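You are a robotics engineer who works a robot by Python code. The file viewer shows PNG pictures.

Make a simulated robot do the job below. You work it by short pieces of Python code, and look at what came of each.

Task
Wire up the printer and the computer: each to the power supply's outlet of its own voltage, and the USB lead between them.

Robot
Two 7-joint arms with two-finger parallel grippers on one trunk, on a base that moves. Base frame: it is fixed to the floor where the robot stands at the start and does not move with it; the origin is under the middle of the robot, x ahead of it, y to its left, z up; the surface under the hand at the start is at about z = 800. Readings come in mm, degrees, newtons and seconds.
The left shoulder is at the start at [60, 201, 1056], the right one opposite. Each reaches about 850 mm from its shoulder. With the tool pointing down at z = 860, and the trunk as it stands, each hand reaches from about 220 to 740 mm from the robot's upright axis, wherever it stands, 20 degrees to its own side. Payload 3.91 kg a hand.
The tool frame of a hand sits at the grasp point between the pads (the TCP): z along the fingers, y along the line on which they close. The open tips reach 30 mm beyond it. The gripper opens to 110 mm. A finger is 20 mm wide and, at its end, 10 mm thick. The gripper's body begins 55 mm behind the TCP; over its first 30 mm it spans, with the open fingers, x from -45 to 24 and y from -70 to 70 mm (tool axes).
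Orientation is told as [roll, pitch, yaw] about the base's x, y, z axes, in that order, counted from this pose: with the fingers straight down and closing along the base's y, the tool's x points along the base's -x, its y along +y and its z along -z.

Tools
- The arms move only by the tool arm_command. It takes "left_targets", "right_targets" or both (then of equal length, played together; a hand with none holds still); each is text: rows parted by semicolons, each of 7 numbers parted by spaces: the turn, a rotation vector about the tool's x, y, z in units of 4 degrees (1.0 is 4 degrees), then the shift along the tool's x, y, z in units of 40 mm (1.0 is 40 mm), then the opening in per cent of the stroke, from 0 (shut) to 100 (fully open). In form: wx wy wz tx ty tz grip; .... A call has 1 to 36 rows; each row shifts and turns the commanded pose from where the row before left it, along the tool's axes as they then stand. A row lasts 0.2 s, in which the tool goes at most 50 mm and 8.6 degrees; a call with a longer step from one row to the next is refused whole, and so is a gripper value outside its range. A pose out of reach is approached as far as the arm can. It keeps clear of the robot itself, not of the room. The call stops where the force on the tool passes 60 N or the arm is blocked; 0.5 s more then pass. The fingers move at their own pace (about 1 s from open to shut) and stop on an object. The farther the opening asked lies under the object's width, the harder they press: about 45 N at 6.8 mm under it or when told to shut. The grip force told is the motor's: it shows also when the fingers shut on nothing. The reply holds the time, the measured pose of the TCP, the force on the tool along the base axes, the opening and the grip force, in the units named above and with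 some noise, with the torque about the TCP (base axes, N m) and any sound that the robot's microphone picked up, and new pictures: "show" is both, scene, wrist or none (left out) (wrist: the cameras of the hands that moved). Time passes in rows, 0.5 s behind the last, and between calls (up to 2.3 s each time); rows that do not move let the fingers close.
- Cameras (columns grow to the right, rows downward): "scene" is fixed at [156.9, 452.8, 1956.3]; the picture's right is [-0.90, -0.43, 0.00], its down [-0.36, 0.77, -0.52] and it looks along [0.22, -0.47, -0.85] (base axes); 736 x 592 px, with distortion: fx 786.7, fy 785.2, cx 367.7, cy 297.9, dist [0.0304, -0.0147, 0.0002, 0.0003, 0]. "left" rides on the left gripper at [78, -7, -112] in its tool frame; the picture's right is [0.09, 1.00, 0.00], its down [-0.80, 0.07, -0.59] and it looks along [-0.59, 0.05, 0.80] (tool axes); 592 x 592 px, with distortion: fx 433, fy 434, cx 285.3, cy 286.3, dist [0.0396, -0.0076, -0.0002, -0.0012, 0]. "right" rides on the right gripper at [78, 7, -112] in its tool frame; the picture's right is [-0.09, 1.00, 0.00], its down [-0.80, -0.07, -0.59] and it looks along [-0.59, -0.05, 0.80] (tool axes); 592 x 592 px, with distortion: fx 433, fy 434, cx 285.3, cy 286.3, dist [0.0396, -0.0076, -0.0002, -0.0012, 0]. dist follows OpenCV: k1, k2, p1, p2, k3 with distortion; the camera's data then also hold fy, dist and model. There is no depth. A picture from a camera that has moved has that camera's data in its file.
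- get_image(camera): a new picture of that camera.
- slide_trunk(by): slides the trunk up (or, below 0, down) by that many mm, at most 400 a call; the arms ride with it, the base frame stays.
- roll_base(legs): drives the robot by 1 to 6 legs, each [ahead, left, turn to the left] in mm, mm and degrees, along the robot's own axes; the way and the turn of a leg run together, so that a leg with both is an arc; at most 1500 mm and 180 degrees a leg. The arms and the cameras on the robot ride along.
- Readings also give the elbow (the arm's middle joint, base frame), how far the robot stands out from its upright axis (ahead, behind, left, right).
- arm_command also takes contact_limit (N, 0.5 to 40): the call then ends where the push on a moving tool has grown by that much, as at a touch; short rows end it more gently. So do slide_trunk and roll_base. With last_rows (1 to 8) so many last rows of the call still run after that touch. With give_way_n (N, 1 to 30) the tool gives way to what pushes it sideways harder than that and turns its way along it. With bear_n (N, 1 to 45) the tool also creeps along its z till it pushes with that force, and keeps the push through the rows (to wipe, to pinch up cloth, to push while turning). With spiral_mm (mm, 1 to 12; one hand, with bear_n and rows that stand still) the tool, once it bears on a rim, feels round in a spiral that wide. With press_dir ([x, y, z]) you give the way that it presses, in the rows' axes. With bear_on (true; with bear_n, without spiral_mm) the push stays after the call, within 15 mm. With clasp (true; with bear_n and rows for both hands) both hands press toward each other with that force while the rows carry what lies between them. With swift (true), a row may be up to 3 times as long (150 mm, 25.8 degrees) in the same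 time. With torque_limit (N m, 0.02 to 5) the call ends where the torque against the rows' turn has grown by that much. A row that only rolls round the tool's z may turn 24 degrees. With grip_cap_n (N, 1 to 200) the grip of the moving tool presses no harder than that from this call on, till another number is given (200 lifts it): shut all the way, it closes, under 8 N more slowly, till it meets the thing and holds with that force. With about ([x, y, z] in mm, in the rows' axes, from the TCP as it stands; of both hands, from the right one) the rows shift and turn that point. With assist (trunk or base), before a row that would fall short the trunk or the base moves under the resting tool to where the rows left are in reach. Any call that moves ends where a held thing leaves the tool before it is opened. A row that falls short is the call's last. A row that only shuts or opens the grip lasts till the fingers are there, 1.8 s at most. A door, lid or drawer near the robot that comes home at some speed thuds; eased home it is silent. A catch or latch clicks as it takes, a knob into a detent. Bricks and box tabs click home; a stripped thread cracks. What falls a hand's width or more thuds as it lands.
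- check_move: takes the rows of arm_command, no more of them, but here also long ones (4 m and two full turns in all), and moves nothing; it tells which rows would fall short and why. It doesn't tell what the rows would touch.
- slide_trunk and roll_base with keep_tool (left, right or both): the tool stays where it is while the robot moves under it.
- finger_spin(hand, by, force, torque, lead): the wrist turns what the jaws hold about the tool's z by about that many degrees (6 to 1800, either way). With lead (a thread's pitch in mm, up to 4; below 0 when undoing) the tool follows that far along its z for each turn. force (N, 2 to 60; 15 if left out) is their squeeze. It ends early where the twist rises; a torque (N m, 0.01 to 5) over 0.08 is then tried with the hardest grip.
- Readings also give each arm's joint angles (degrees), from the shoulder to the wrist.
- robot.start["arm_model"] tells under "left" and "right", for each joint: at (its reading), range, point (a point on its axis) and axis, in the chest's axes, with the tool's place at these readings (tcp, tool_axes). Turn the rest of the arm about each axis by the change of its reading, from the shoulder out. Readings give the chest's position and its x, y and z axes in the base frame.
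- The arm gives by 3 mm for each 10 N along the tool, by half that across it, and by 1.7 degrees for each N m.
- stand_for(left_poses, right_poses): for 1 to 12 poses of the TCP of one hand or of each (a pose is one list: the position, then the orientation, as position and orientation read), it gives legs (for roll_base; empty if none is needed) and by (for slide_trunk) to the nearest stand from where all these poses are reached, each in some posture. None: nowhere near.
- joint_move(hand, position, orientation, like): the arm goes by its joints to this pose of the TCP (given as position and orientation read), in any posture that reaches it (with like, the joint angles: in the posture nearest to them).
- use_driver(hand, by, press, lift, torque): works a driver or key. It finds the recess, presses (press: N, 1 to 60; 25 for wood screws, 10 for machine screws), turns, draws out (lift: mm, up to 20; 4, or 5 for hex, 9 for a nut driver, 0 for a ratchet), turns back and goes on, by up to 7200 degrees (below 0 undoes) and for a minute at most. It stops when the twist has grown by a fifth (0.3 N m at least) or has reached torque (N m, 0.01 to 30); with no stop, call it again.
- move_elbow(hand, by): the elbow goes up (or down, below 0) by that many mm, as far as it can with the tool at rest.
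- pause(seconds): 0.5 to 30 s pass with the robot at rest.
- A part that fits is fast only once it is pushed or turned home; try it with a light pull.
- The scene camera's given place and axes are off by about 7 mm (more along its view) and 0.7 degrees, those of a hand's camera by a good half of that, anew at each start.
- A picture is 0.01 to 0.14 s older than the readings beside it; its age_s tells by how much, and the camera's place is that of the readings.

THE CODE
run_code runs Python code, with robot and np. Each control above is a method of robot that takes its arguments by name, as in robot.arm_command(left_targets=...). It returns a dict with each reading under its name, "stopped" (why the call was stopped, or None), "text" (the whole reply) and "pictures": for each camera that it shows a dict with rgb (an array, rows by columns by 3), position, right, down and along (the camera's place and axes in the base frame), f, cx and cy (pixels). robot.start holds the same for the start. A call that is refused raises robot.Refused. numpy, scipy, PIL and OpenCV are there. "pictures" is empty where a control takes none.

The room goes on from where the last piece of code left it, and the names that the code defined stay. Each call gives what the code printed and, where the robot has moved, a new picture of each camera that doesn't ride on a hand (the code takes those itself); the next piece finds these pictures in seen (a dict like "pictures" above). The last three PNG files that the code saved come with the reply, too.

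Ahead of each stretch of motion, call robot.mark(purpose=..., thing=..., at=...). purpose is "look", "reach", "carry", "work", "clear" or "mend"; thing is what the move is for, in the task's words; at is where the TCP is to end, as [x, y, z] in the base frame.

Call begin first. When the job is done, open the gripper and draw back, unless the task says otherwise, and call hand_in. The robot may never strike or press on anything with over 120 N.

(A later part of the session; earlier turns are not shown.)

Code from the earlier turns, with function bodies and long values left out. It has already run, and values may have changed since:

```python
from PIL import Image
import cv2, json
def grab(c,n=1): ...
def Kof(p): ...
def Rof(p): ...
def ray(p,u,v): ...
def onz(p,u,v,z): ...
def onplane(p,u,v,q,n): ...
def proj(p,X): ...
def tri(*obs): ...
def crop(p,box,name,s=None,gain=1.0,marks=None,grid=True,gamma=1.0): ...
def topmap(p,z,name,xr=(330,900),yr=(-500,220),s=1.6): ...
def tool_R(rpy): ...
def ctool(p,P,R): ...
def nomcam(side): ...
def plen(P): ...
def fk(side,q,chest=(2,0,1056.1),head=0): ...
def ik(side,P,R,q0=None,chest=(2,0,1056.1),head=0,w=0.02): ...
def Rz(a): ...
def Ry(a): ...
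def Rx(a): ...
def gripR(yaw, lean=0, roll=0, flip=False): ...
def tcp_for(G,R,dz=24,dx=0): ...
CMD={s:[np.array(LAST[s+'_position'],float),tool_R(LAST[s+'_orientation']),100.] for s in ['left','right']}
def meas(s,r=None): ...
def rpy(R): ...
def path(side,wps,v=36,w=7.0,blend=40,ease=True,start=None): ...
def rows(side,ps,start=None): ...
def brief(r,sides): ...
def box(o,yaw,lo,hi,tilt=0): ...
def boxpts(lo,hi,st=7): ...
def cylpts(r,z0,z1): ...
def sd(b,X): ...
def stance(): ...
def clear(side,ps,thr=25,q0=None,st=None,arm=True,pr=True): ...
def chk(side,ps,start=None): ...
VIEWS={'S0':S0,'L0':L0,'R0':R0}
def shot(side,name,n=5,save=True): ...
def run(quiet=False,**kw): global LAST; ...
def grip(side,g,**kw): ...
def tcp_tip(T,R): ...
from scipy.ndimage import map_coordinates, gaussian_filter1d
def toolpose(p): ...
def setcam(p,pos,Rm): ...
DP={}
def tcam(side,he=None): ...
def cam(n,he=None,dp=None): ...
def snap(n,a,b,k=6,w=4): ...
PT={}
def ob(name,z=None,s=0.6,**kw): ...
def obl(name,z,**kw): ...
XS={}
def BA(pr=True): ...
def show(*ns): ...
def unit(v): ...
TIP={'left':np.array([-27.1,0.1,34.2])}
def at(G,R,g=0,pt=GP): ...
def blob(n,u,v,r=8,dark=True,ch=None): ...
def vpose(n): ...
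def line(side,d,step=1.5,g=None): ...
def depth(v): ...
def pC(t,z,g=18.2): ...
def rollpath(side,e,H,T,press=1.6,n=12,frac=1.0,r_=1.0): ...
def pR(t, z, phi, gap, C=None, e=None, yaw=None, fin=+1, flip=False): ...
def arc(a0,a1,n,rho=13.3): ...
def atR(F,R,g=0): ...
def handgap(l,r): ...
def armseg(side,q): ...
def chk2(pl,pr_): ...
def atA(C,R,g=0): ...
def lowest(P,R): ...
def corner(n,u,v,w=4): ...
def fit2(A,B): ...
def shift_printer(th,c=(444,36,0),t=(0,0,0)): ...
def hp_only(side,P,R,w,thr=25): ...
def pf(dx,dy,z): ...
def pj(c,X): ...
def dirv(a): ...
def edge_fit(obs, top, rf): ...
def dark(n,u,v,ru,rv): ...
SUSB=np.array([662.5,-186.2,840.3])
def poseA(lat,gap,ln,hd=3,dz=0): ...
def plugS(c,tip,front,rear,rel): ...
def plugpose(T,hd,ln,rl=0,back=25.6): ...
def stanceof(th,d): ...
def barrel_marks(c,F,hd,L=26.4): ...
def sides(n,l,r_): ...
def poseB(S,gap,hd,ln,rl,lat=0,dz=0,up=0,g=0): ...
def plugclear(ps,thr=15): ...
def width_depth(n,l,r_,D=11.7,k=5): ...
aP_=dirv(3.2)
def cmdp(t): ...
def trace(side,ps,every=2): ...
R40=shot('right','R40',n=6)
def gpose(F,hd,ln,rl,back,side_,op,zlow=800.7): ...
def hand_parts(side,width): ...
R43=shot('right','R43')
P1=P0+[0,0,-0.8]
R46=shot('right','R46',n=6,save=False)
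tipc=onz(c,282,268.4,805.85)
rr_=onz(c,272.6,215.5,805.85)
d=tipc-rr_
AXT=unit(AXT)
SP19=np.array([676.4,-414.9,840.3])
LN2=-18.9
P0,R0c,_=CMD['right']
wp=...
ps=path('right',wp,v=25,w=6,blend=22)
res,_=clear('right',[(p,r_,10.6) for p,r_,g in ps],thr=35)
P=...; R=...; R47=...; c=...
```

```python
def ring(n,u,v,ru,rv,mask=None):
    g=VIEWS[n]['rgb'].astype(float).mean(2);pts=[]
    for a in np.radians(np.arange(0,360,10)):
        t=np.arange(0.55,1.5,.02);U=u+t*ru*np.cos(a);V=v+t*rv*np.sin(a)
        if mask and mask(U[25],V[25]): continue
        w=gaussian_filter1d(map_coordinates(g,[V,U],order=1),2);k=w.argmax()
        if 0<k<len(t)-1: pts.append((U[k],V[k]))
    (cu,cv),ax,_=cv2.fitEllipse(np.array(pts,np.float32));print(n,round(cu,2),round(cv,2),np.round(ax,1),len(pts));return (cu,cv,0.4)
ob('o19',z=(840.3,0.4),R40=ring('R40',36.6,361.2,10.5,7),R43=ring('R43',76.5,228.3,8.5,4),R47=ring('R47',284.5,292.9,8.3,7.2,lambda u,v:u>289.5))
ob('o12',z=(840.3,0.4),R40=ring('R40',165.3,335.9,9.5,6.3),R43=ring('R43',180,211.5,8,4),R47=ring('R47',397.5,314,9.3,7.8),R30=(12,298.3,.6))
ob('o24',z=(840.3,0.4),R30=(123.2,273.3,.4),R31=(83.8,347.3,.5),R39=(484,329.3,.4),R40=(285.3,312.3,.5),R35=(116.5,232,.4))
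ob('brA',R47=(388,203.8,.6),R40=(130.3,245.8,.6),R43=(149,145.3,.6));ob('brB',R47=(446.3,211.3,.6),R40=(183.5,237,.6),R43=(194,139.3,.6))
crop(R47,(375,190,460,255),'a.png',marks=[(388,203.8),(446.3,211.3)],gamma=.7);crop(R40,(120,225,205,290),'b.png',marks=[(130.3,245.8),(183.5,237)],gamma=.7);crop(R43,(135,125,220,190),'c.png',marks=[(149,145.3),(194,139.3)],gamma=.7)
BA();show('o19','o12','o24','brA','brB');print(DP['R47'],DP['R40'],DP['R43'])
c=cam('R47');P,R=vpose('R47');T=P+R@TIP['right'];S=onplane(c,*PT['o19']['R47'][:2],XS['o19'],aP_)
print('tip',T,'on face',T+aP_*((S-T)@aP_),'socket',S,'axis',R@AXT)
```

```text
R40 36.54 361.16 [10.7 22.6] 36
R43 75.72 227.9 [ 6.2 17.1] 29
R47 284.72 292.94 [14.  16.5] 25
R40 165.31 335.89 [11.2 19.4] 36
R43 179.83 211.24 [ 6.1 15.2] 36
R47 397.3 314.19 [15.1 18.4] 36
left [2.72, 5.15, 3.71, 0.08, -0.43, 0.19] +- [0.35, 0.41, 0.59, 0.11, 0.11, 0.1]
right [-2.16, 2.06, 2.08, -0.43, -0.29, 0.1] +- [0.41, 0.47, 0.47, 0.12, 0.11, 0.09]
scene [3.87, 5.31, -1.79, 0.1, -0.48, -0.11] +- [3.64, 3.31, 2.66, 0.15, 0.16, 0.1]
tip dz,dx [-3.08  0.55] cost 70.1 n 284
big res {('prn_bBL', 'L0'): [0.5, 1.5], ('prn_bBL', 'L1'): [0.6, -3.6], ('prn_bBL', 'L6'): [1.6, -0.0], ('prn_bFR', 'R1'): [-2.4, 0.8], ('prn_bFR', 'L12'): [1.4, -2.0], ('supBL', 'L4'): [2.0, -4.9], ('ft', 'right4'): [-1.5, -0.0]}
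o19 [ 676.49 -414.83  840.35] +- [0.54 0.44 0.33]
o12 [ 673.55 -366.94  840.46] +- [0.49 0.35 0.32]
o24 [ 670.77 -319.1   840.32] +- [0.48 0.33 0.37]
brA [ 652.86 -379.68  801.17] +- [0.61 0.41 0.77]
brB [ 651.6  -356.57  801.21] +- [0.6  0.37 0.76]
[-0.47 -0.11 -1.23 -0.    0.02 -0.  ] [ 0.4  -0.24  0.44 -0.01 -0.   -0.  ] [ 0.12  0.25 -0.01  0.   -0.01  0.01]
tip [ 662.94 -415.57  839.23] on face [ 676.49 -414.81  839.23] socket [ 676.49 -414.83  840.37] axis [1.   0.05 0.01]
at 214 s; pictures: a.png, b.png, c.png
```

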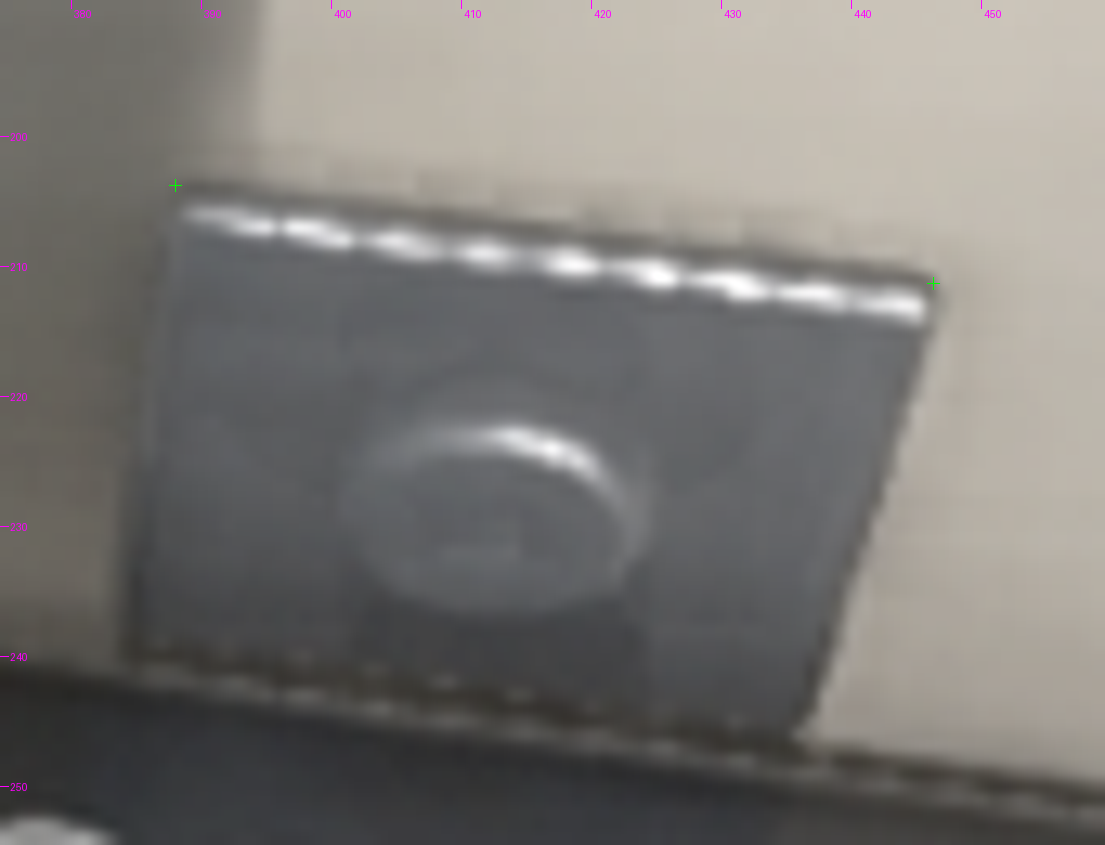

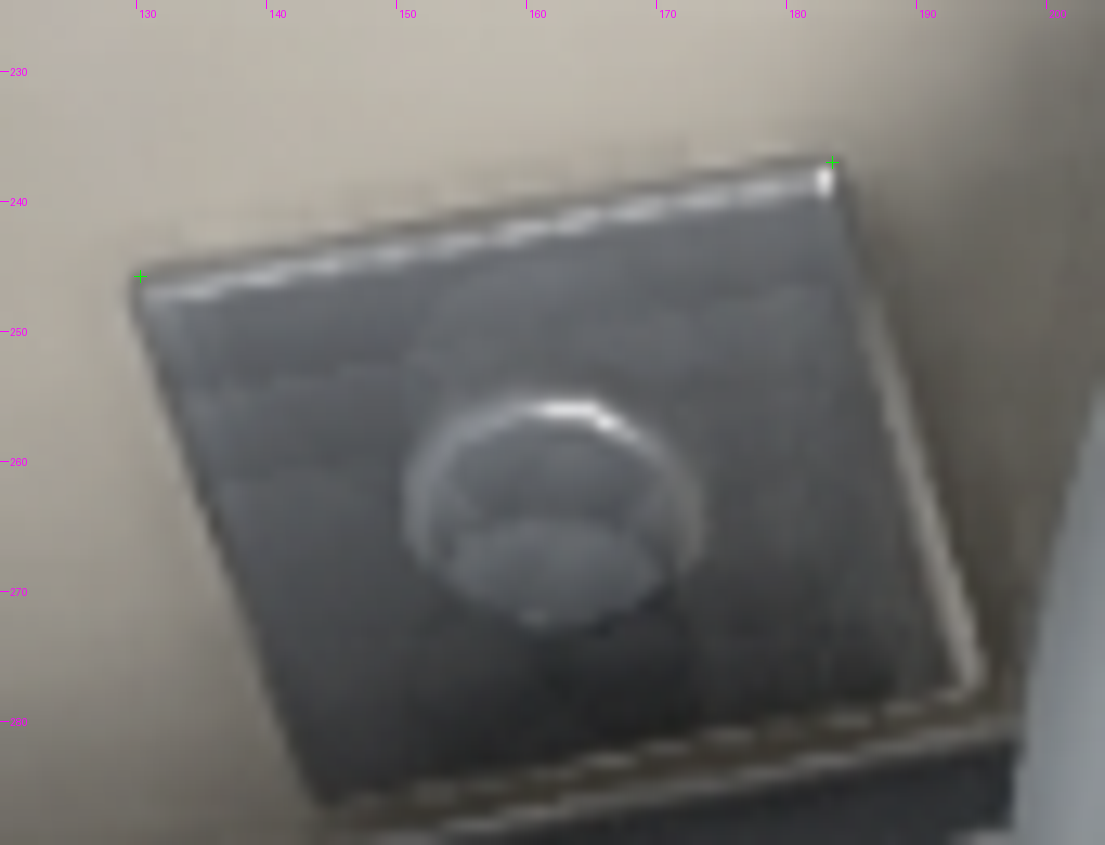

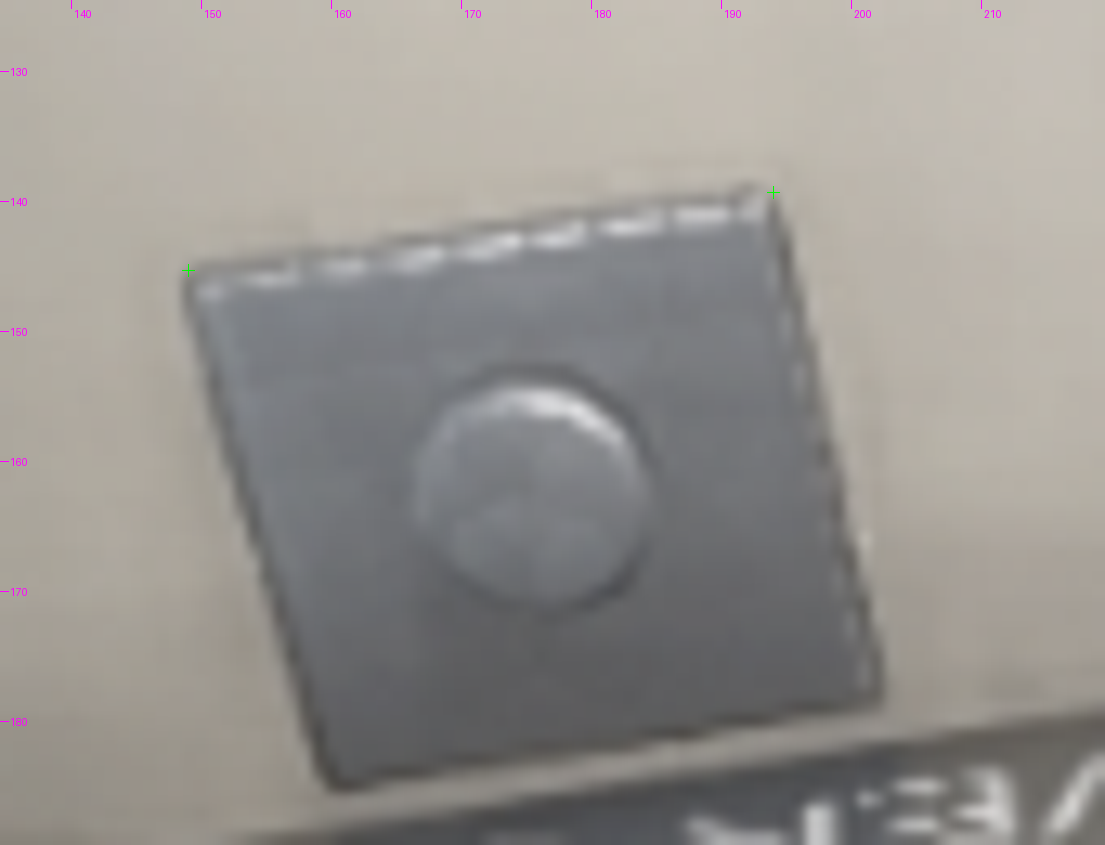

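```python
P0,R0c,_=CMD['right'];corr=0.25*dirv(93)+[0,0,0.9]
P1=P0+corr+9.5*aP_
ps=[(P0+corr*f+9.5*f*aP_,R0c,0) for f in (0.35,0.7,1)]+[(P1+aP_*d,R0c,0) for d in np.arange(1.2,24.1,1.2)]
robot.mark(purpose='work',thing='yellow power lead: press the plug home in the 19 V outlet',at=(P0+23*aP_).tolist())
r=run(right=ps,contact_limit=18)
R48=shot('right','R48',save=False);P,R=vpose('R48');print('tip',P+R@TIP['right'],rpy(R));crop(R48,(205,200,345,350),'a.png',gamma=0.7)
```

```text
t 219.9 stopped: stopped in row 23 (right hand): the force on the tool changed by as much as was asked; the commanded pose now lies on the row's line, as far along as the tool got
right P [651.0, -407.1, 865.8] rpy [-19.1, -17.9, 8.7] F [-4.9, -0.2, 3.0] T [-0.1, 0.05, 0.01] w 10.3 gf 44.7 
  q [17.3, 39.4, -32.2, 89.7, -9.8, 17.4, -19.0] elbow [395.1, -250.3, 1284.6] cmd [ 651.12 -409.2   865.06] [-18.95 -17.94   9.34]
  > right joints allow a turn about the tool's z of: [250.0, -190.0]
  > heard: snap
  > stopped in row 23 (right hand): the force on the tool changed by as much as was asked; the commanded pose now lies on the row's line, as far along as the tool got
tip [ 686.26 -414.4   841.01] [-19.13 -17.87   8.96]
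at 220 s; pictures: scene, a.png
```

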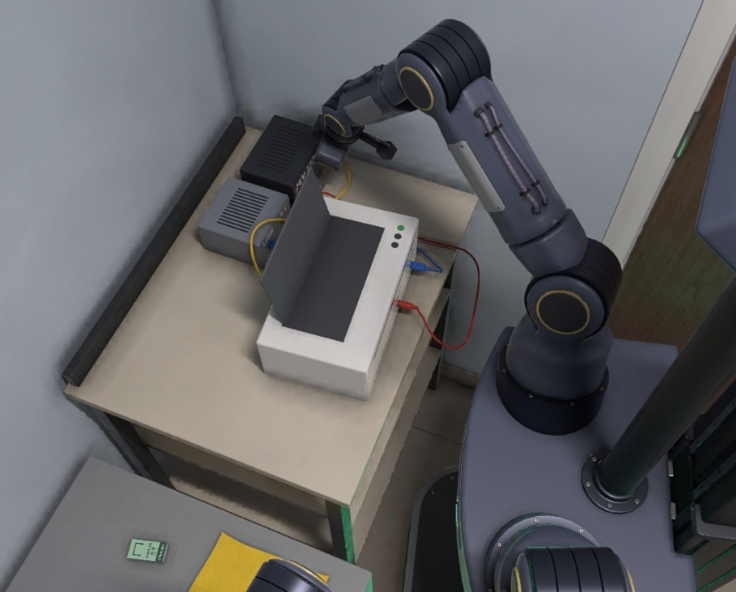

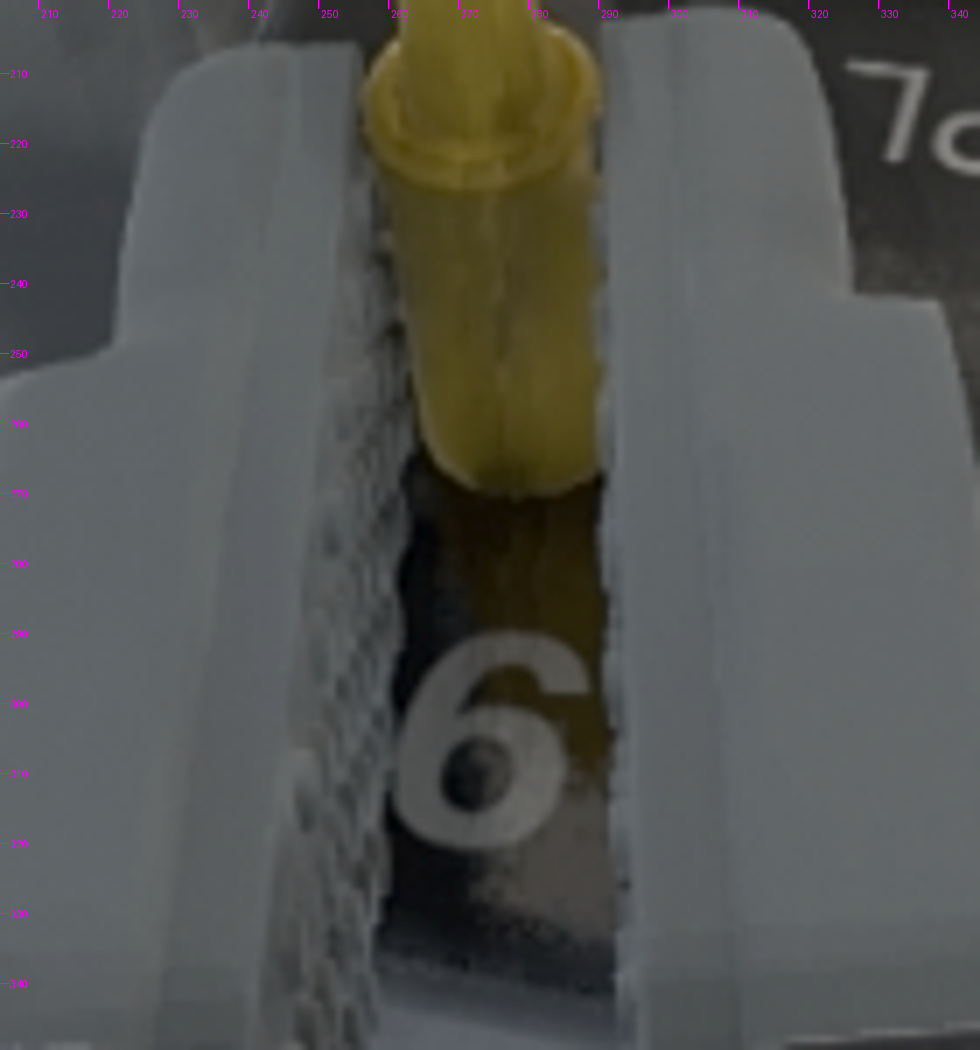

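```python
ps=line('right',-aP_*3.3,0.55);ps+=[ps[-1]]*3
robot.mark(purpose='work',thing='yellow power lead: light pull on the plug in the 19 V outlet',at=ps[-1][0].tolist())
r=run(right=ps,contact_limit=10)
R49=shot('right','R49',save=False);P,R=vpose('R49');print('tip',P+R@TIP['right'],rpy(R))
for n in ['R48','R49']: print(n,corner(n,288.5,298.5,3))
crop(R49,(205,200,345,350),'a.png',gamma=0.7)
```

```text
t 221.8 stopped: None
right P [650.5, -407.3, 865.3] rpy [-19.2, -18.7, 9.3] F [2.8, -0.9, -1.6] T [-0.06, -0.01, 0.02] w 10.3 gf 45.3 
  q [17.5, 38.9, -31.9, 90.7, -9.9, 15.7, -19.3] elbow [396.3, -252.0, 1282.3] cmd [ 647.82 -409.38  865.06] [-18.95 -17.94   9.34]
  > right joints allow a turn about the tool's z of: [250.0, -190.0]
tip [ 685.29 -414.42  840.57] [-19.24 -18.45   9.36]
R48 [290.33 297.12]
R49 [290.35 297.36]
at 222 s; pictures: scene, a.png
```

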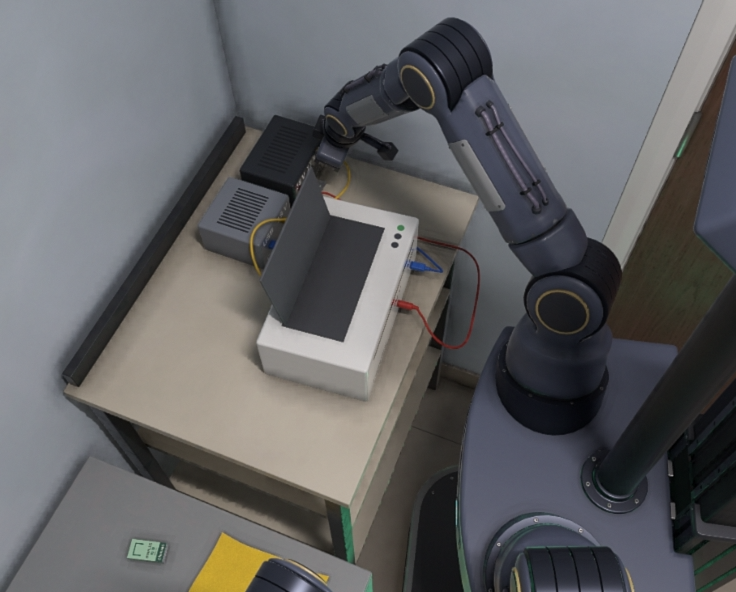

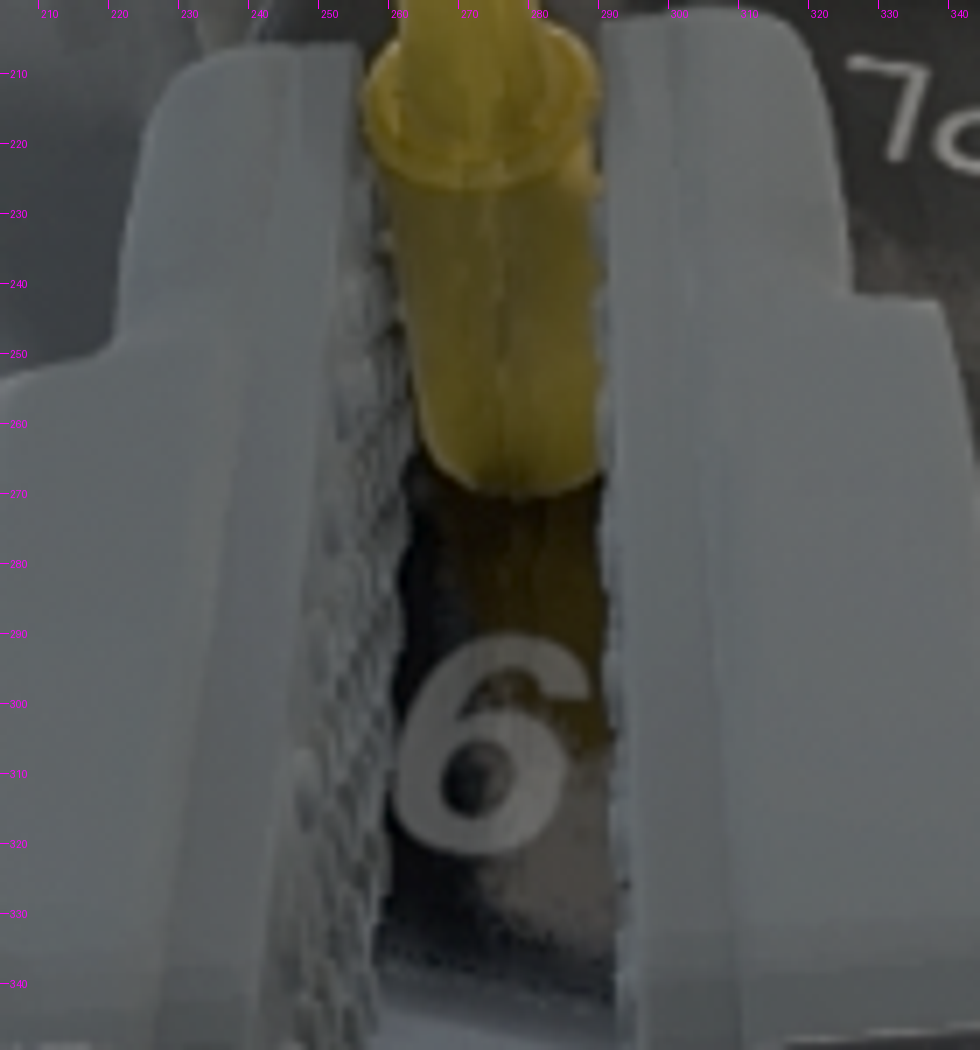

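```python
P0,R0c,_=CMD['right'];Pa=P0+1.4*aP_
wp=[(Pa+[-9,14,55],R0c,26),(np.array([628,-370,990.]),gripR(3,-9,-8),45),(np.array([600,-350,1065.]),gripR(3,0,0),70)]
ps=path('right',wp,start=(Pa,R0c,24),v=28,w=6,blend=20);full=[(Pa,R0c,0),(Pa,R0c,24)]+ps
res,_=clear('right',full,thr=45);chk('right',full)
if min(v[0] for k,v in res.items() if k[1] in('support','printer','rwall','comp'))>18:
    robot.mark(purpose='clear',thing='yellow power lead (plug seated in the 19 V outlet)',at=ps[-1][0].tolist())
    r=run(right=full)
    R50=shot('right','R50',n=8,save=False);crop(R50,(100,0,592,300),'a.png',gamma=0.7)
    S35=shot('scene','S35',n=10,save=False);crop(S35,(190,110,500,410),'b.png',gamma=0.8);crop(S35,(370,225,490,360),'c.png',gamma=0.8)
```

```text
11 rows; clear: {('fing', 'table'): (28.2, 1), ('fing', 'psu'): (7.6, 0), ('fing', 'rwall'): (31.7, 1), ('body', 'psu'): (36.6, 1), ('body', 'rwall'): (22.7, 1)} 
  q_end [  9.  22. -31.  73.  -5.  76. -22.] ikerr 0.0
check: every row is in reach
t 224.7 stopped: None
right P [597.5, -347.3, 1065.4] rpy [-0.3, -0.9, 2.4] F [-0.4, -0.3, -0.3] T [0.03, 0.02, 0.05] w 76.5 gf 0.1 
  q [8.2, 20.6, -30.7, 74.7, -5.7, 74.3, -20.6] elbow [305.7, -251.3, 1348.3] cmd [ 600. -350. 1065.] [0. 0. 3.]
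  > right joints allow a turn about the tool's z of: [230.0, -160.0]
at 225 s; pictures: scene, a.png, b.png, c.png
```

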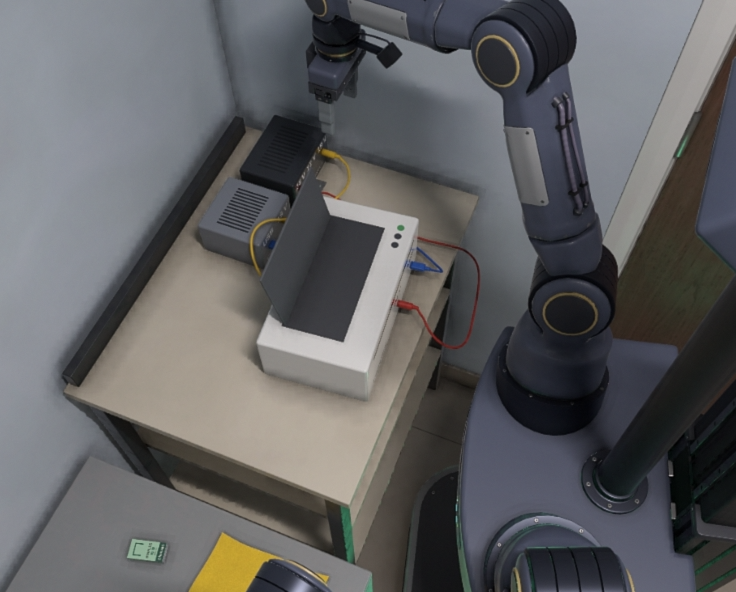

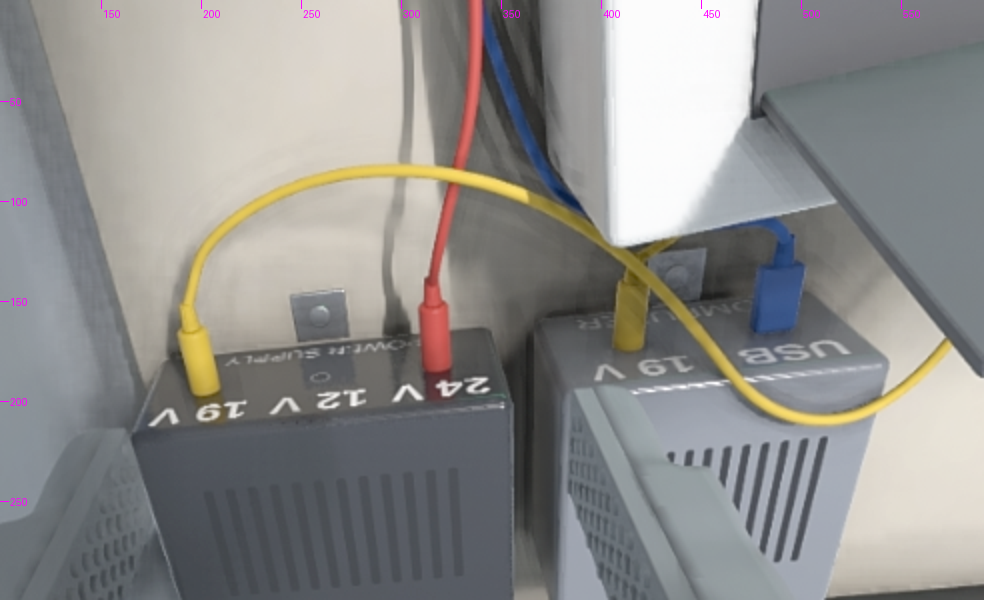

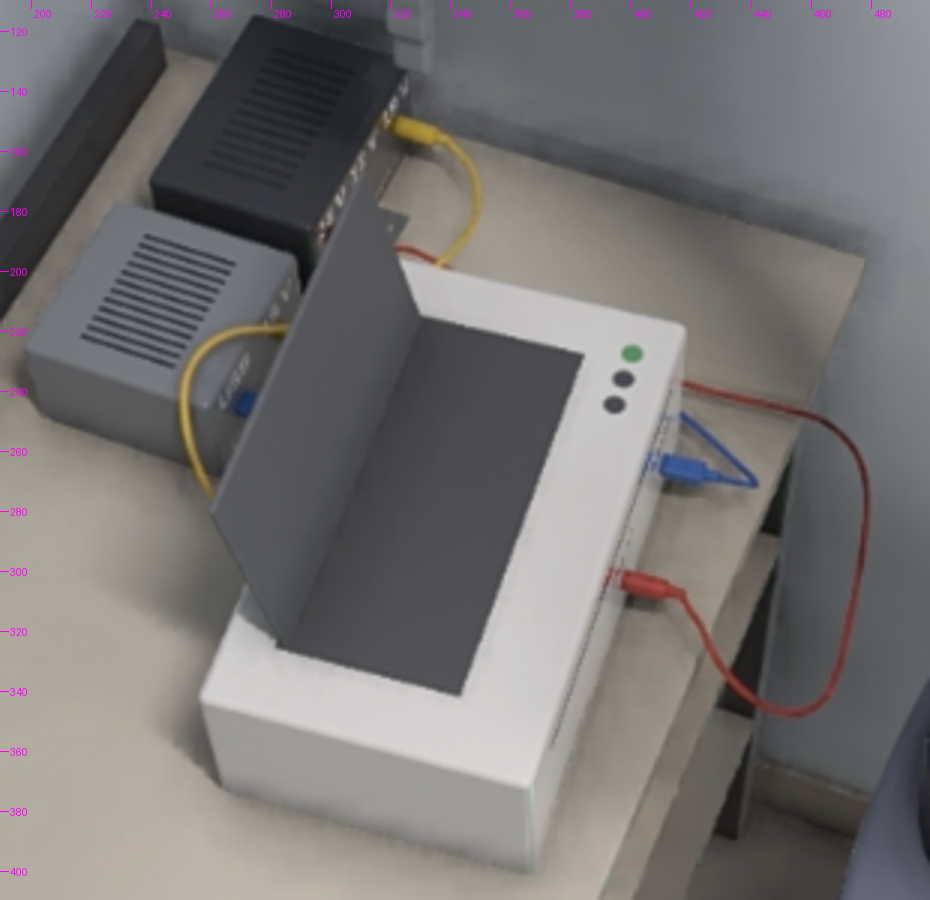

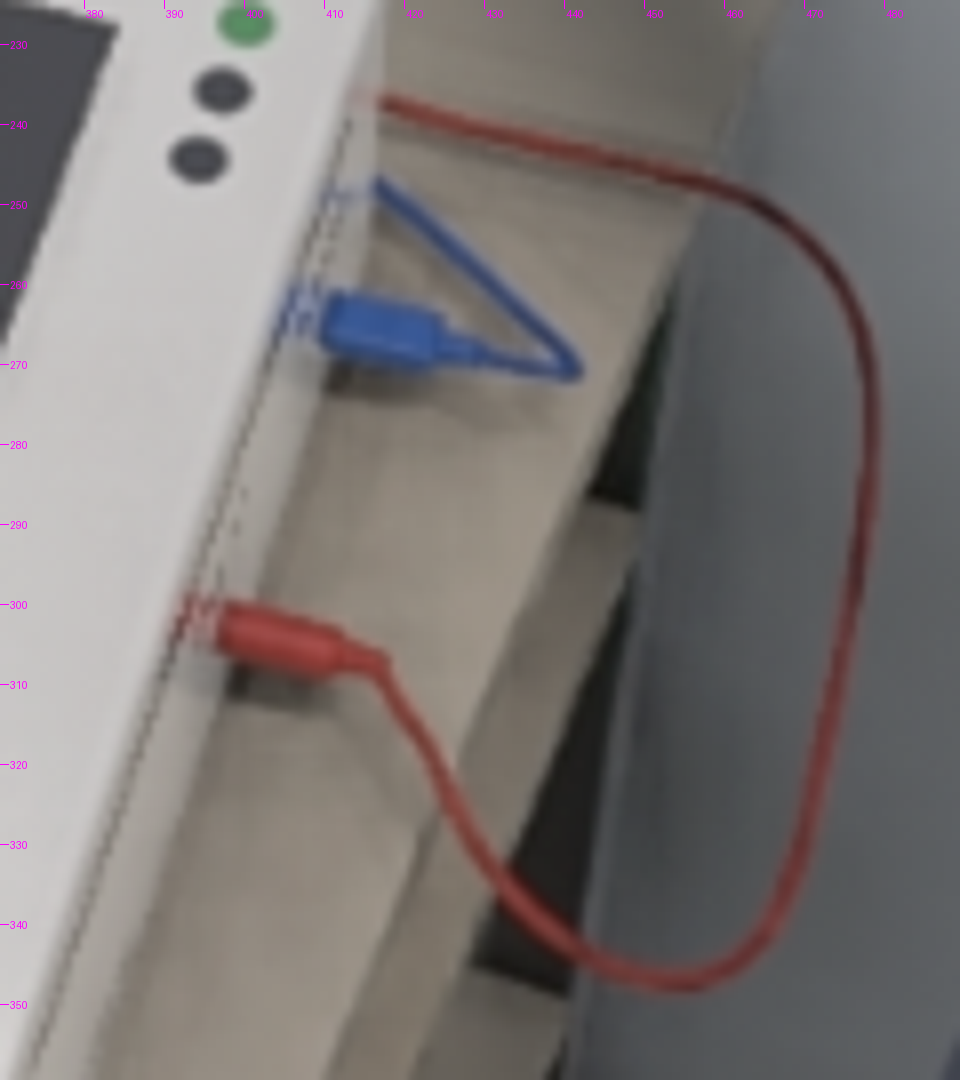

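```python
def shift(a,b,box):
    x0,y0,x1,y1=box;f=lambda n:(lambda g:(g-g.mean())/g.std())(VIEWS[n]['rgb'][y0:y1,x0:x1].astype(np.float32)@np.array([1,-1,1],np.float32))
    W=np.eye(2,3,dtype=np.float32);cc,W=cv2.findTransformECC(f(a),f(b),W,cv2.MOTION_TRANSLATION,(3,100,1e-5));return W[:,2].round(2),round(cc,2)
print('blue plug',shift('S28','S35',(407,257,430,274)),'red plug',shift('S28','S35',(394,296,416,312)),'buttons',shift('S28','S35',(388,222,408,250)))
print('printer vs start',shift('S0','S35',(386,220,408,250)))
c=cam('R50')
for nm,S,uv in [('psu19',SP19,(195.3,162.5)),('psu24',XS['o24'],(316.3,150.5)),('comp19',np.array([666.0,-242.3,840.3]),(416,140)),('usb',SUSB,(490,130.5))]:
    X=onz(c,*uv,843);print(nm,'body rear stands out',round(float((S-X)@aP_),1))
crop(R50,(170,130,350,215),'a.png',gamma=0.7);crop(R50,(385,100,545,200),'b.png',gamma=0.6)
a=np.hstack([VIEWS['S0']['rgb'],S35['rgb']]);Image.fromarray(a).save('c.png')
```

```text
blue plug (array([0.36, 1.86], dtype=float32), 0.87) red plug (array([-0.01,  0.04], dtype=float32), 1.0) buttons (array([0.04, 0.02], dtype=float32), 1.0)
printer vs start (array([0.94, 0.59], dtype=float32), 0.37)
psu19 body rear stands out 29.0
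psu24 body rear stands out 28.4
comp19 body rear stands out 27.7
usb body rear stands out 28.2
at 225 s; pictures: a.png, b.png, c.png
```

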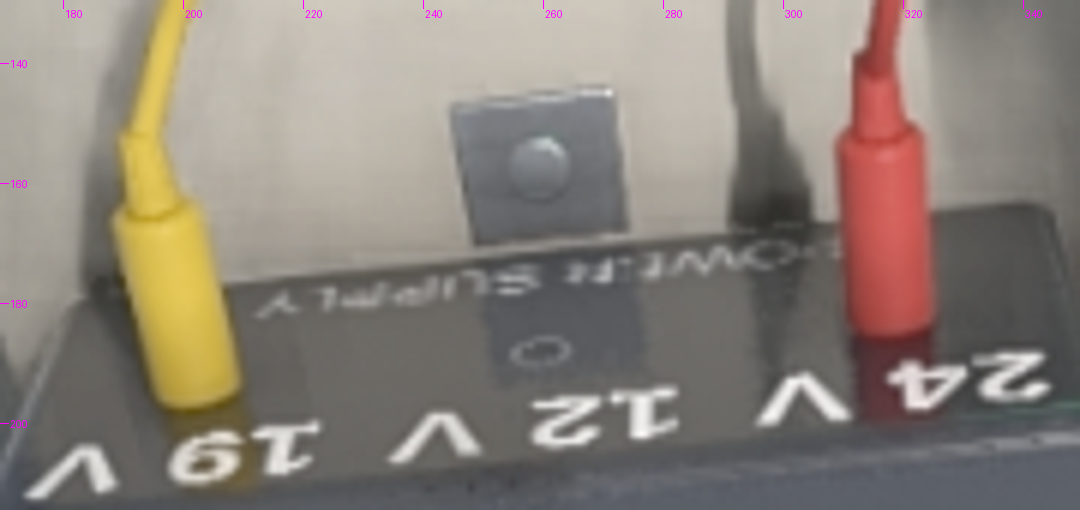

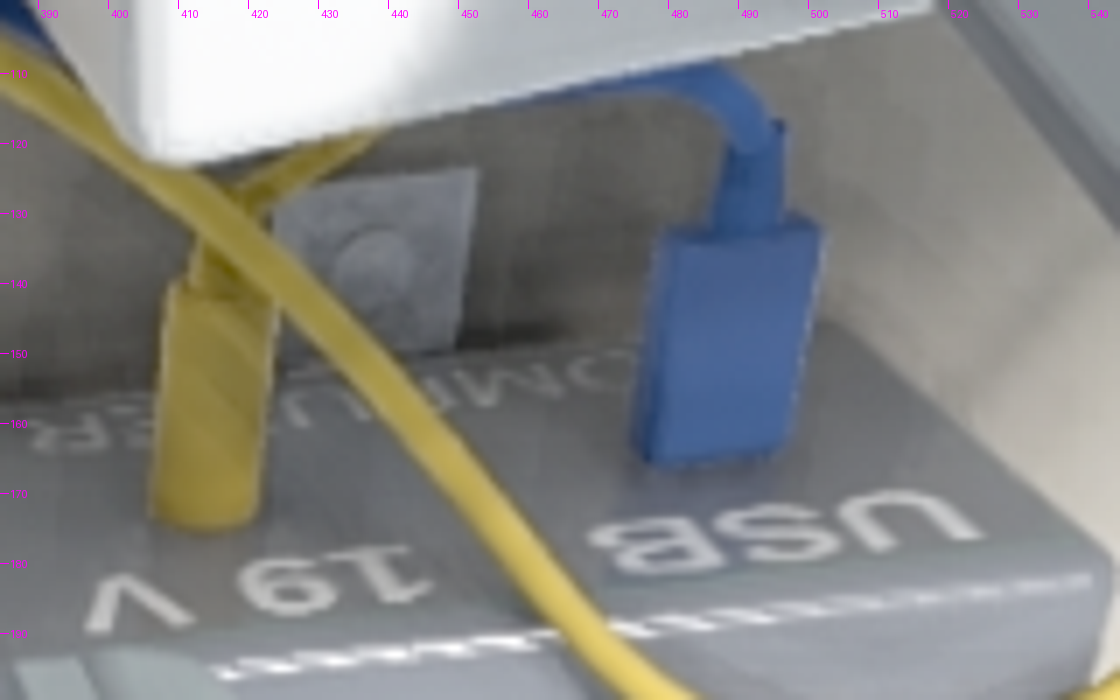

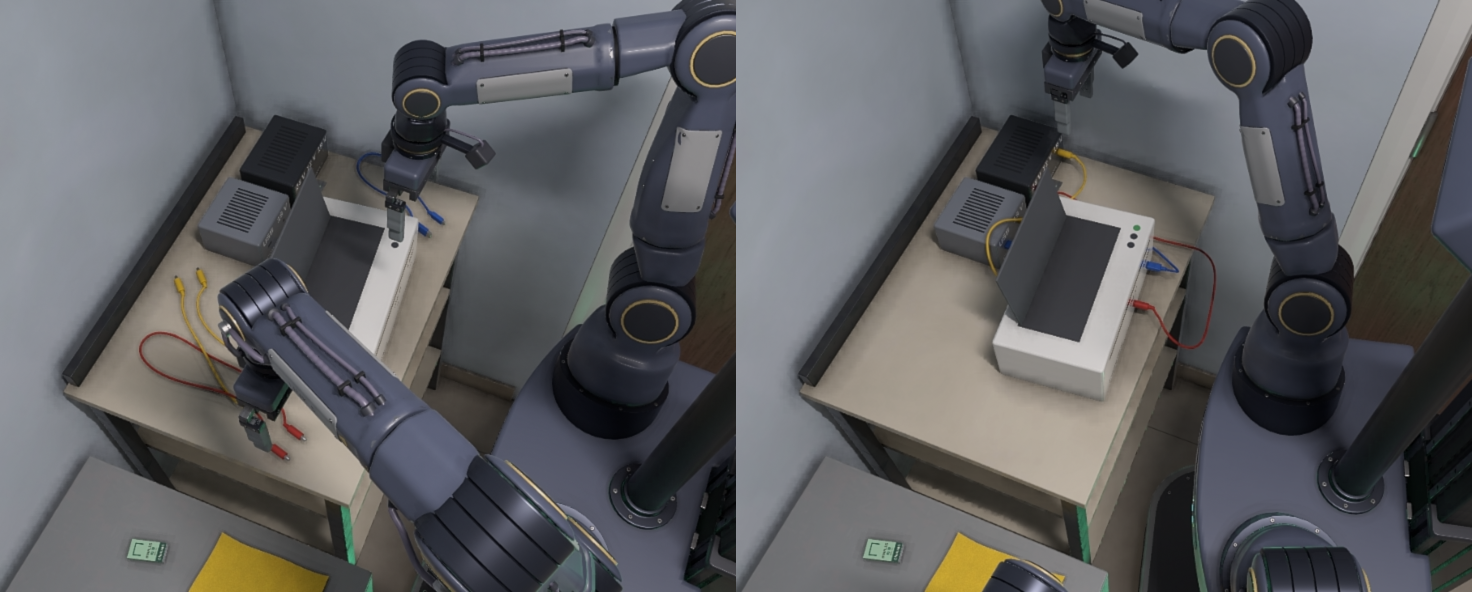

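```python
ims=[]
for n in ['S28','S30','S35']:
    a=VIEWS[n]['rgb'][256:276,402:434].astype(float);b=np.clip(a[...,2]-a[...,0]-25,0,None)[4:16,7:23];yy,xx=np.mgrid[:b.shape[0],:b.shape[1]]
    prof=(a[...,2]-a[...,0])[7:12].mean(0)
    print(n,((b*xx).sum()/b.sum()).round(2),((b*yy).sum()/b.sum()).round(2),prof[4:12].round())
    ims.append(cv2.resize(VIEWS[n]['rgb'][250:280,398:438],None,fx=11,fy=11,interpolation=cv2.INTER_CUBIC))
Image.fromarray(np.hstack(ims)).save('a.png')
```

```text
S28 8.34 5.68 [30. 30. 30. 36. 52. 71. 84. 92.]
S30 8.33 5.66 [30. 30. 29. 35. 51. 70. 84. 91.]
S35 8.32 5.77 [27. 27. 27. 33. 47. 64. 77. 83.]
at 225 s; pictures: a.png
```

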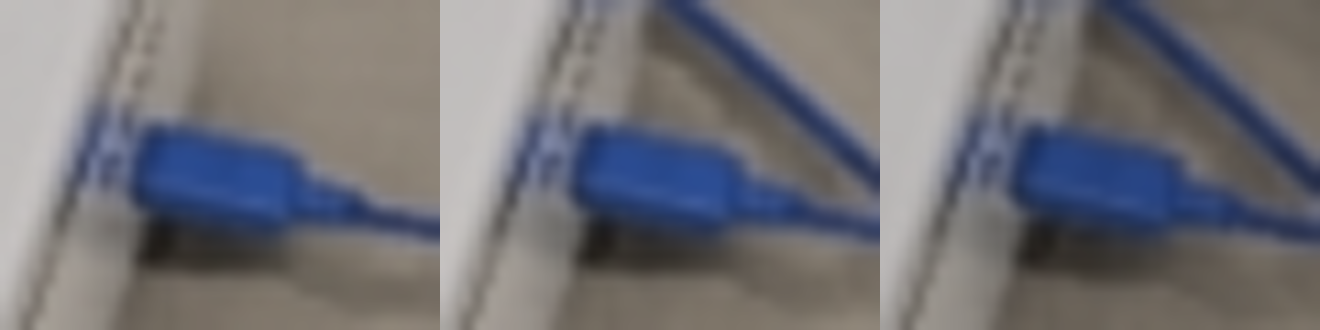

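Request:
hand_in()

```text
Handed in.
```

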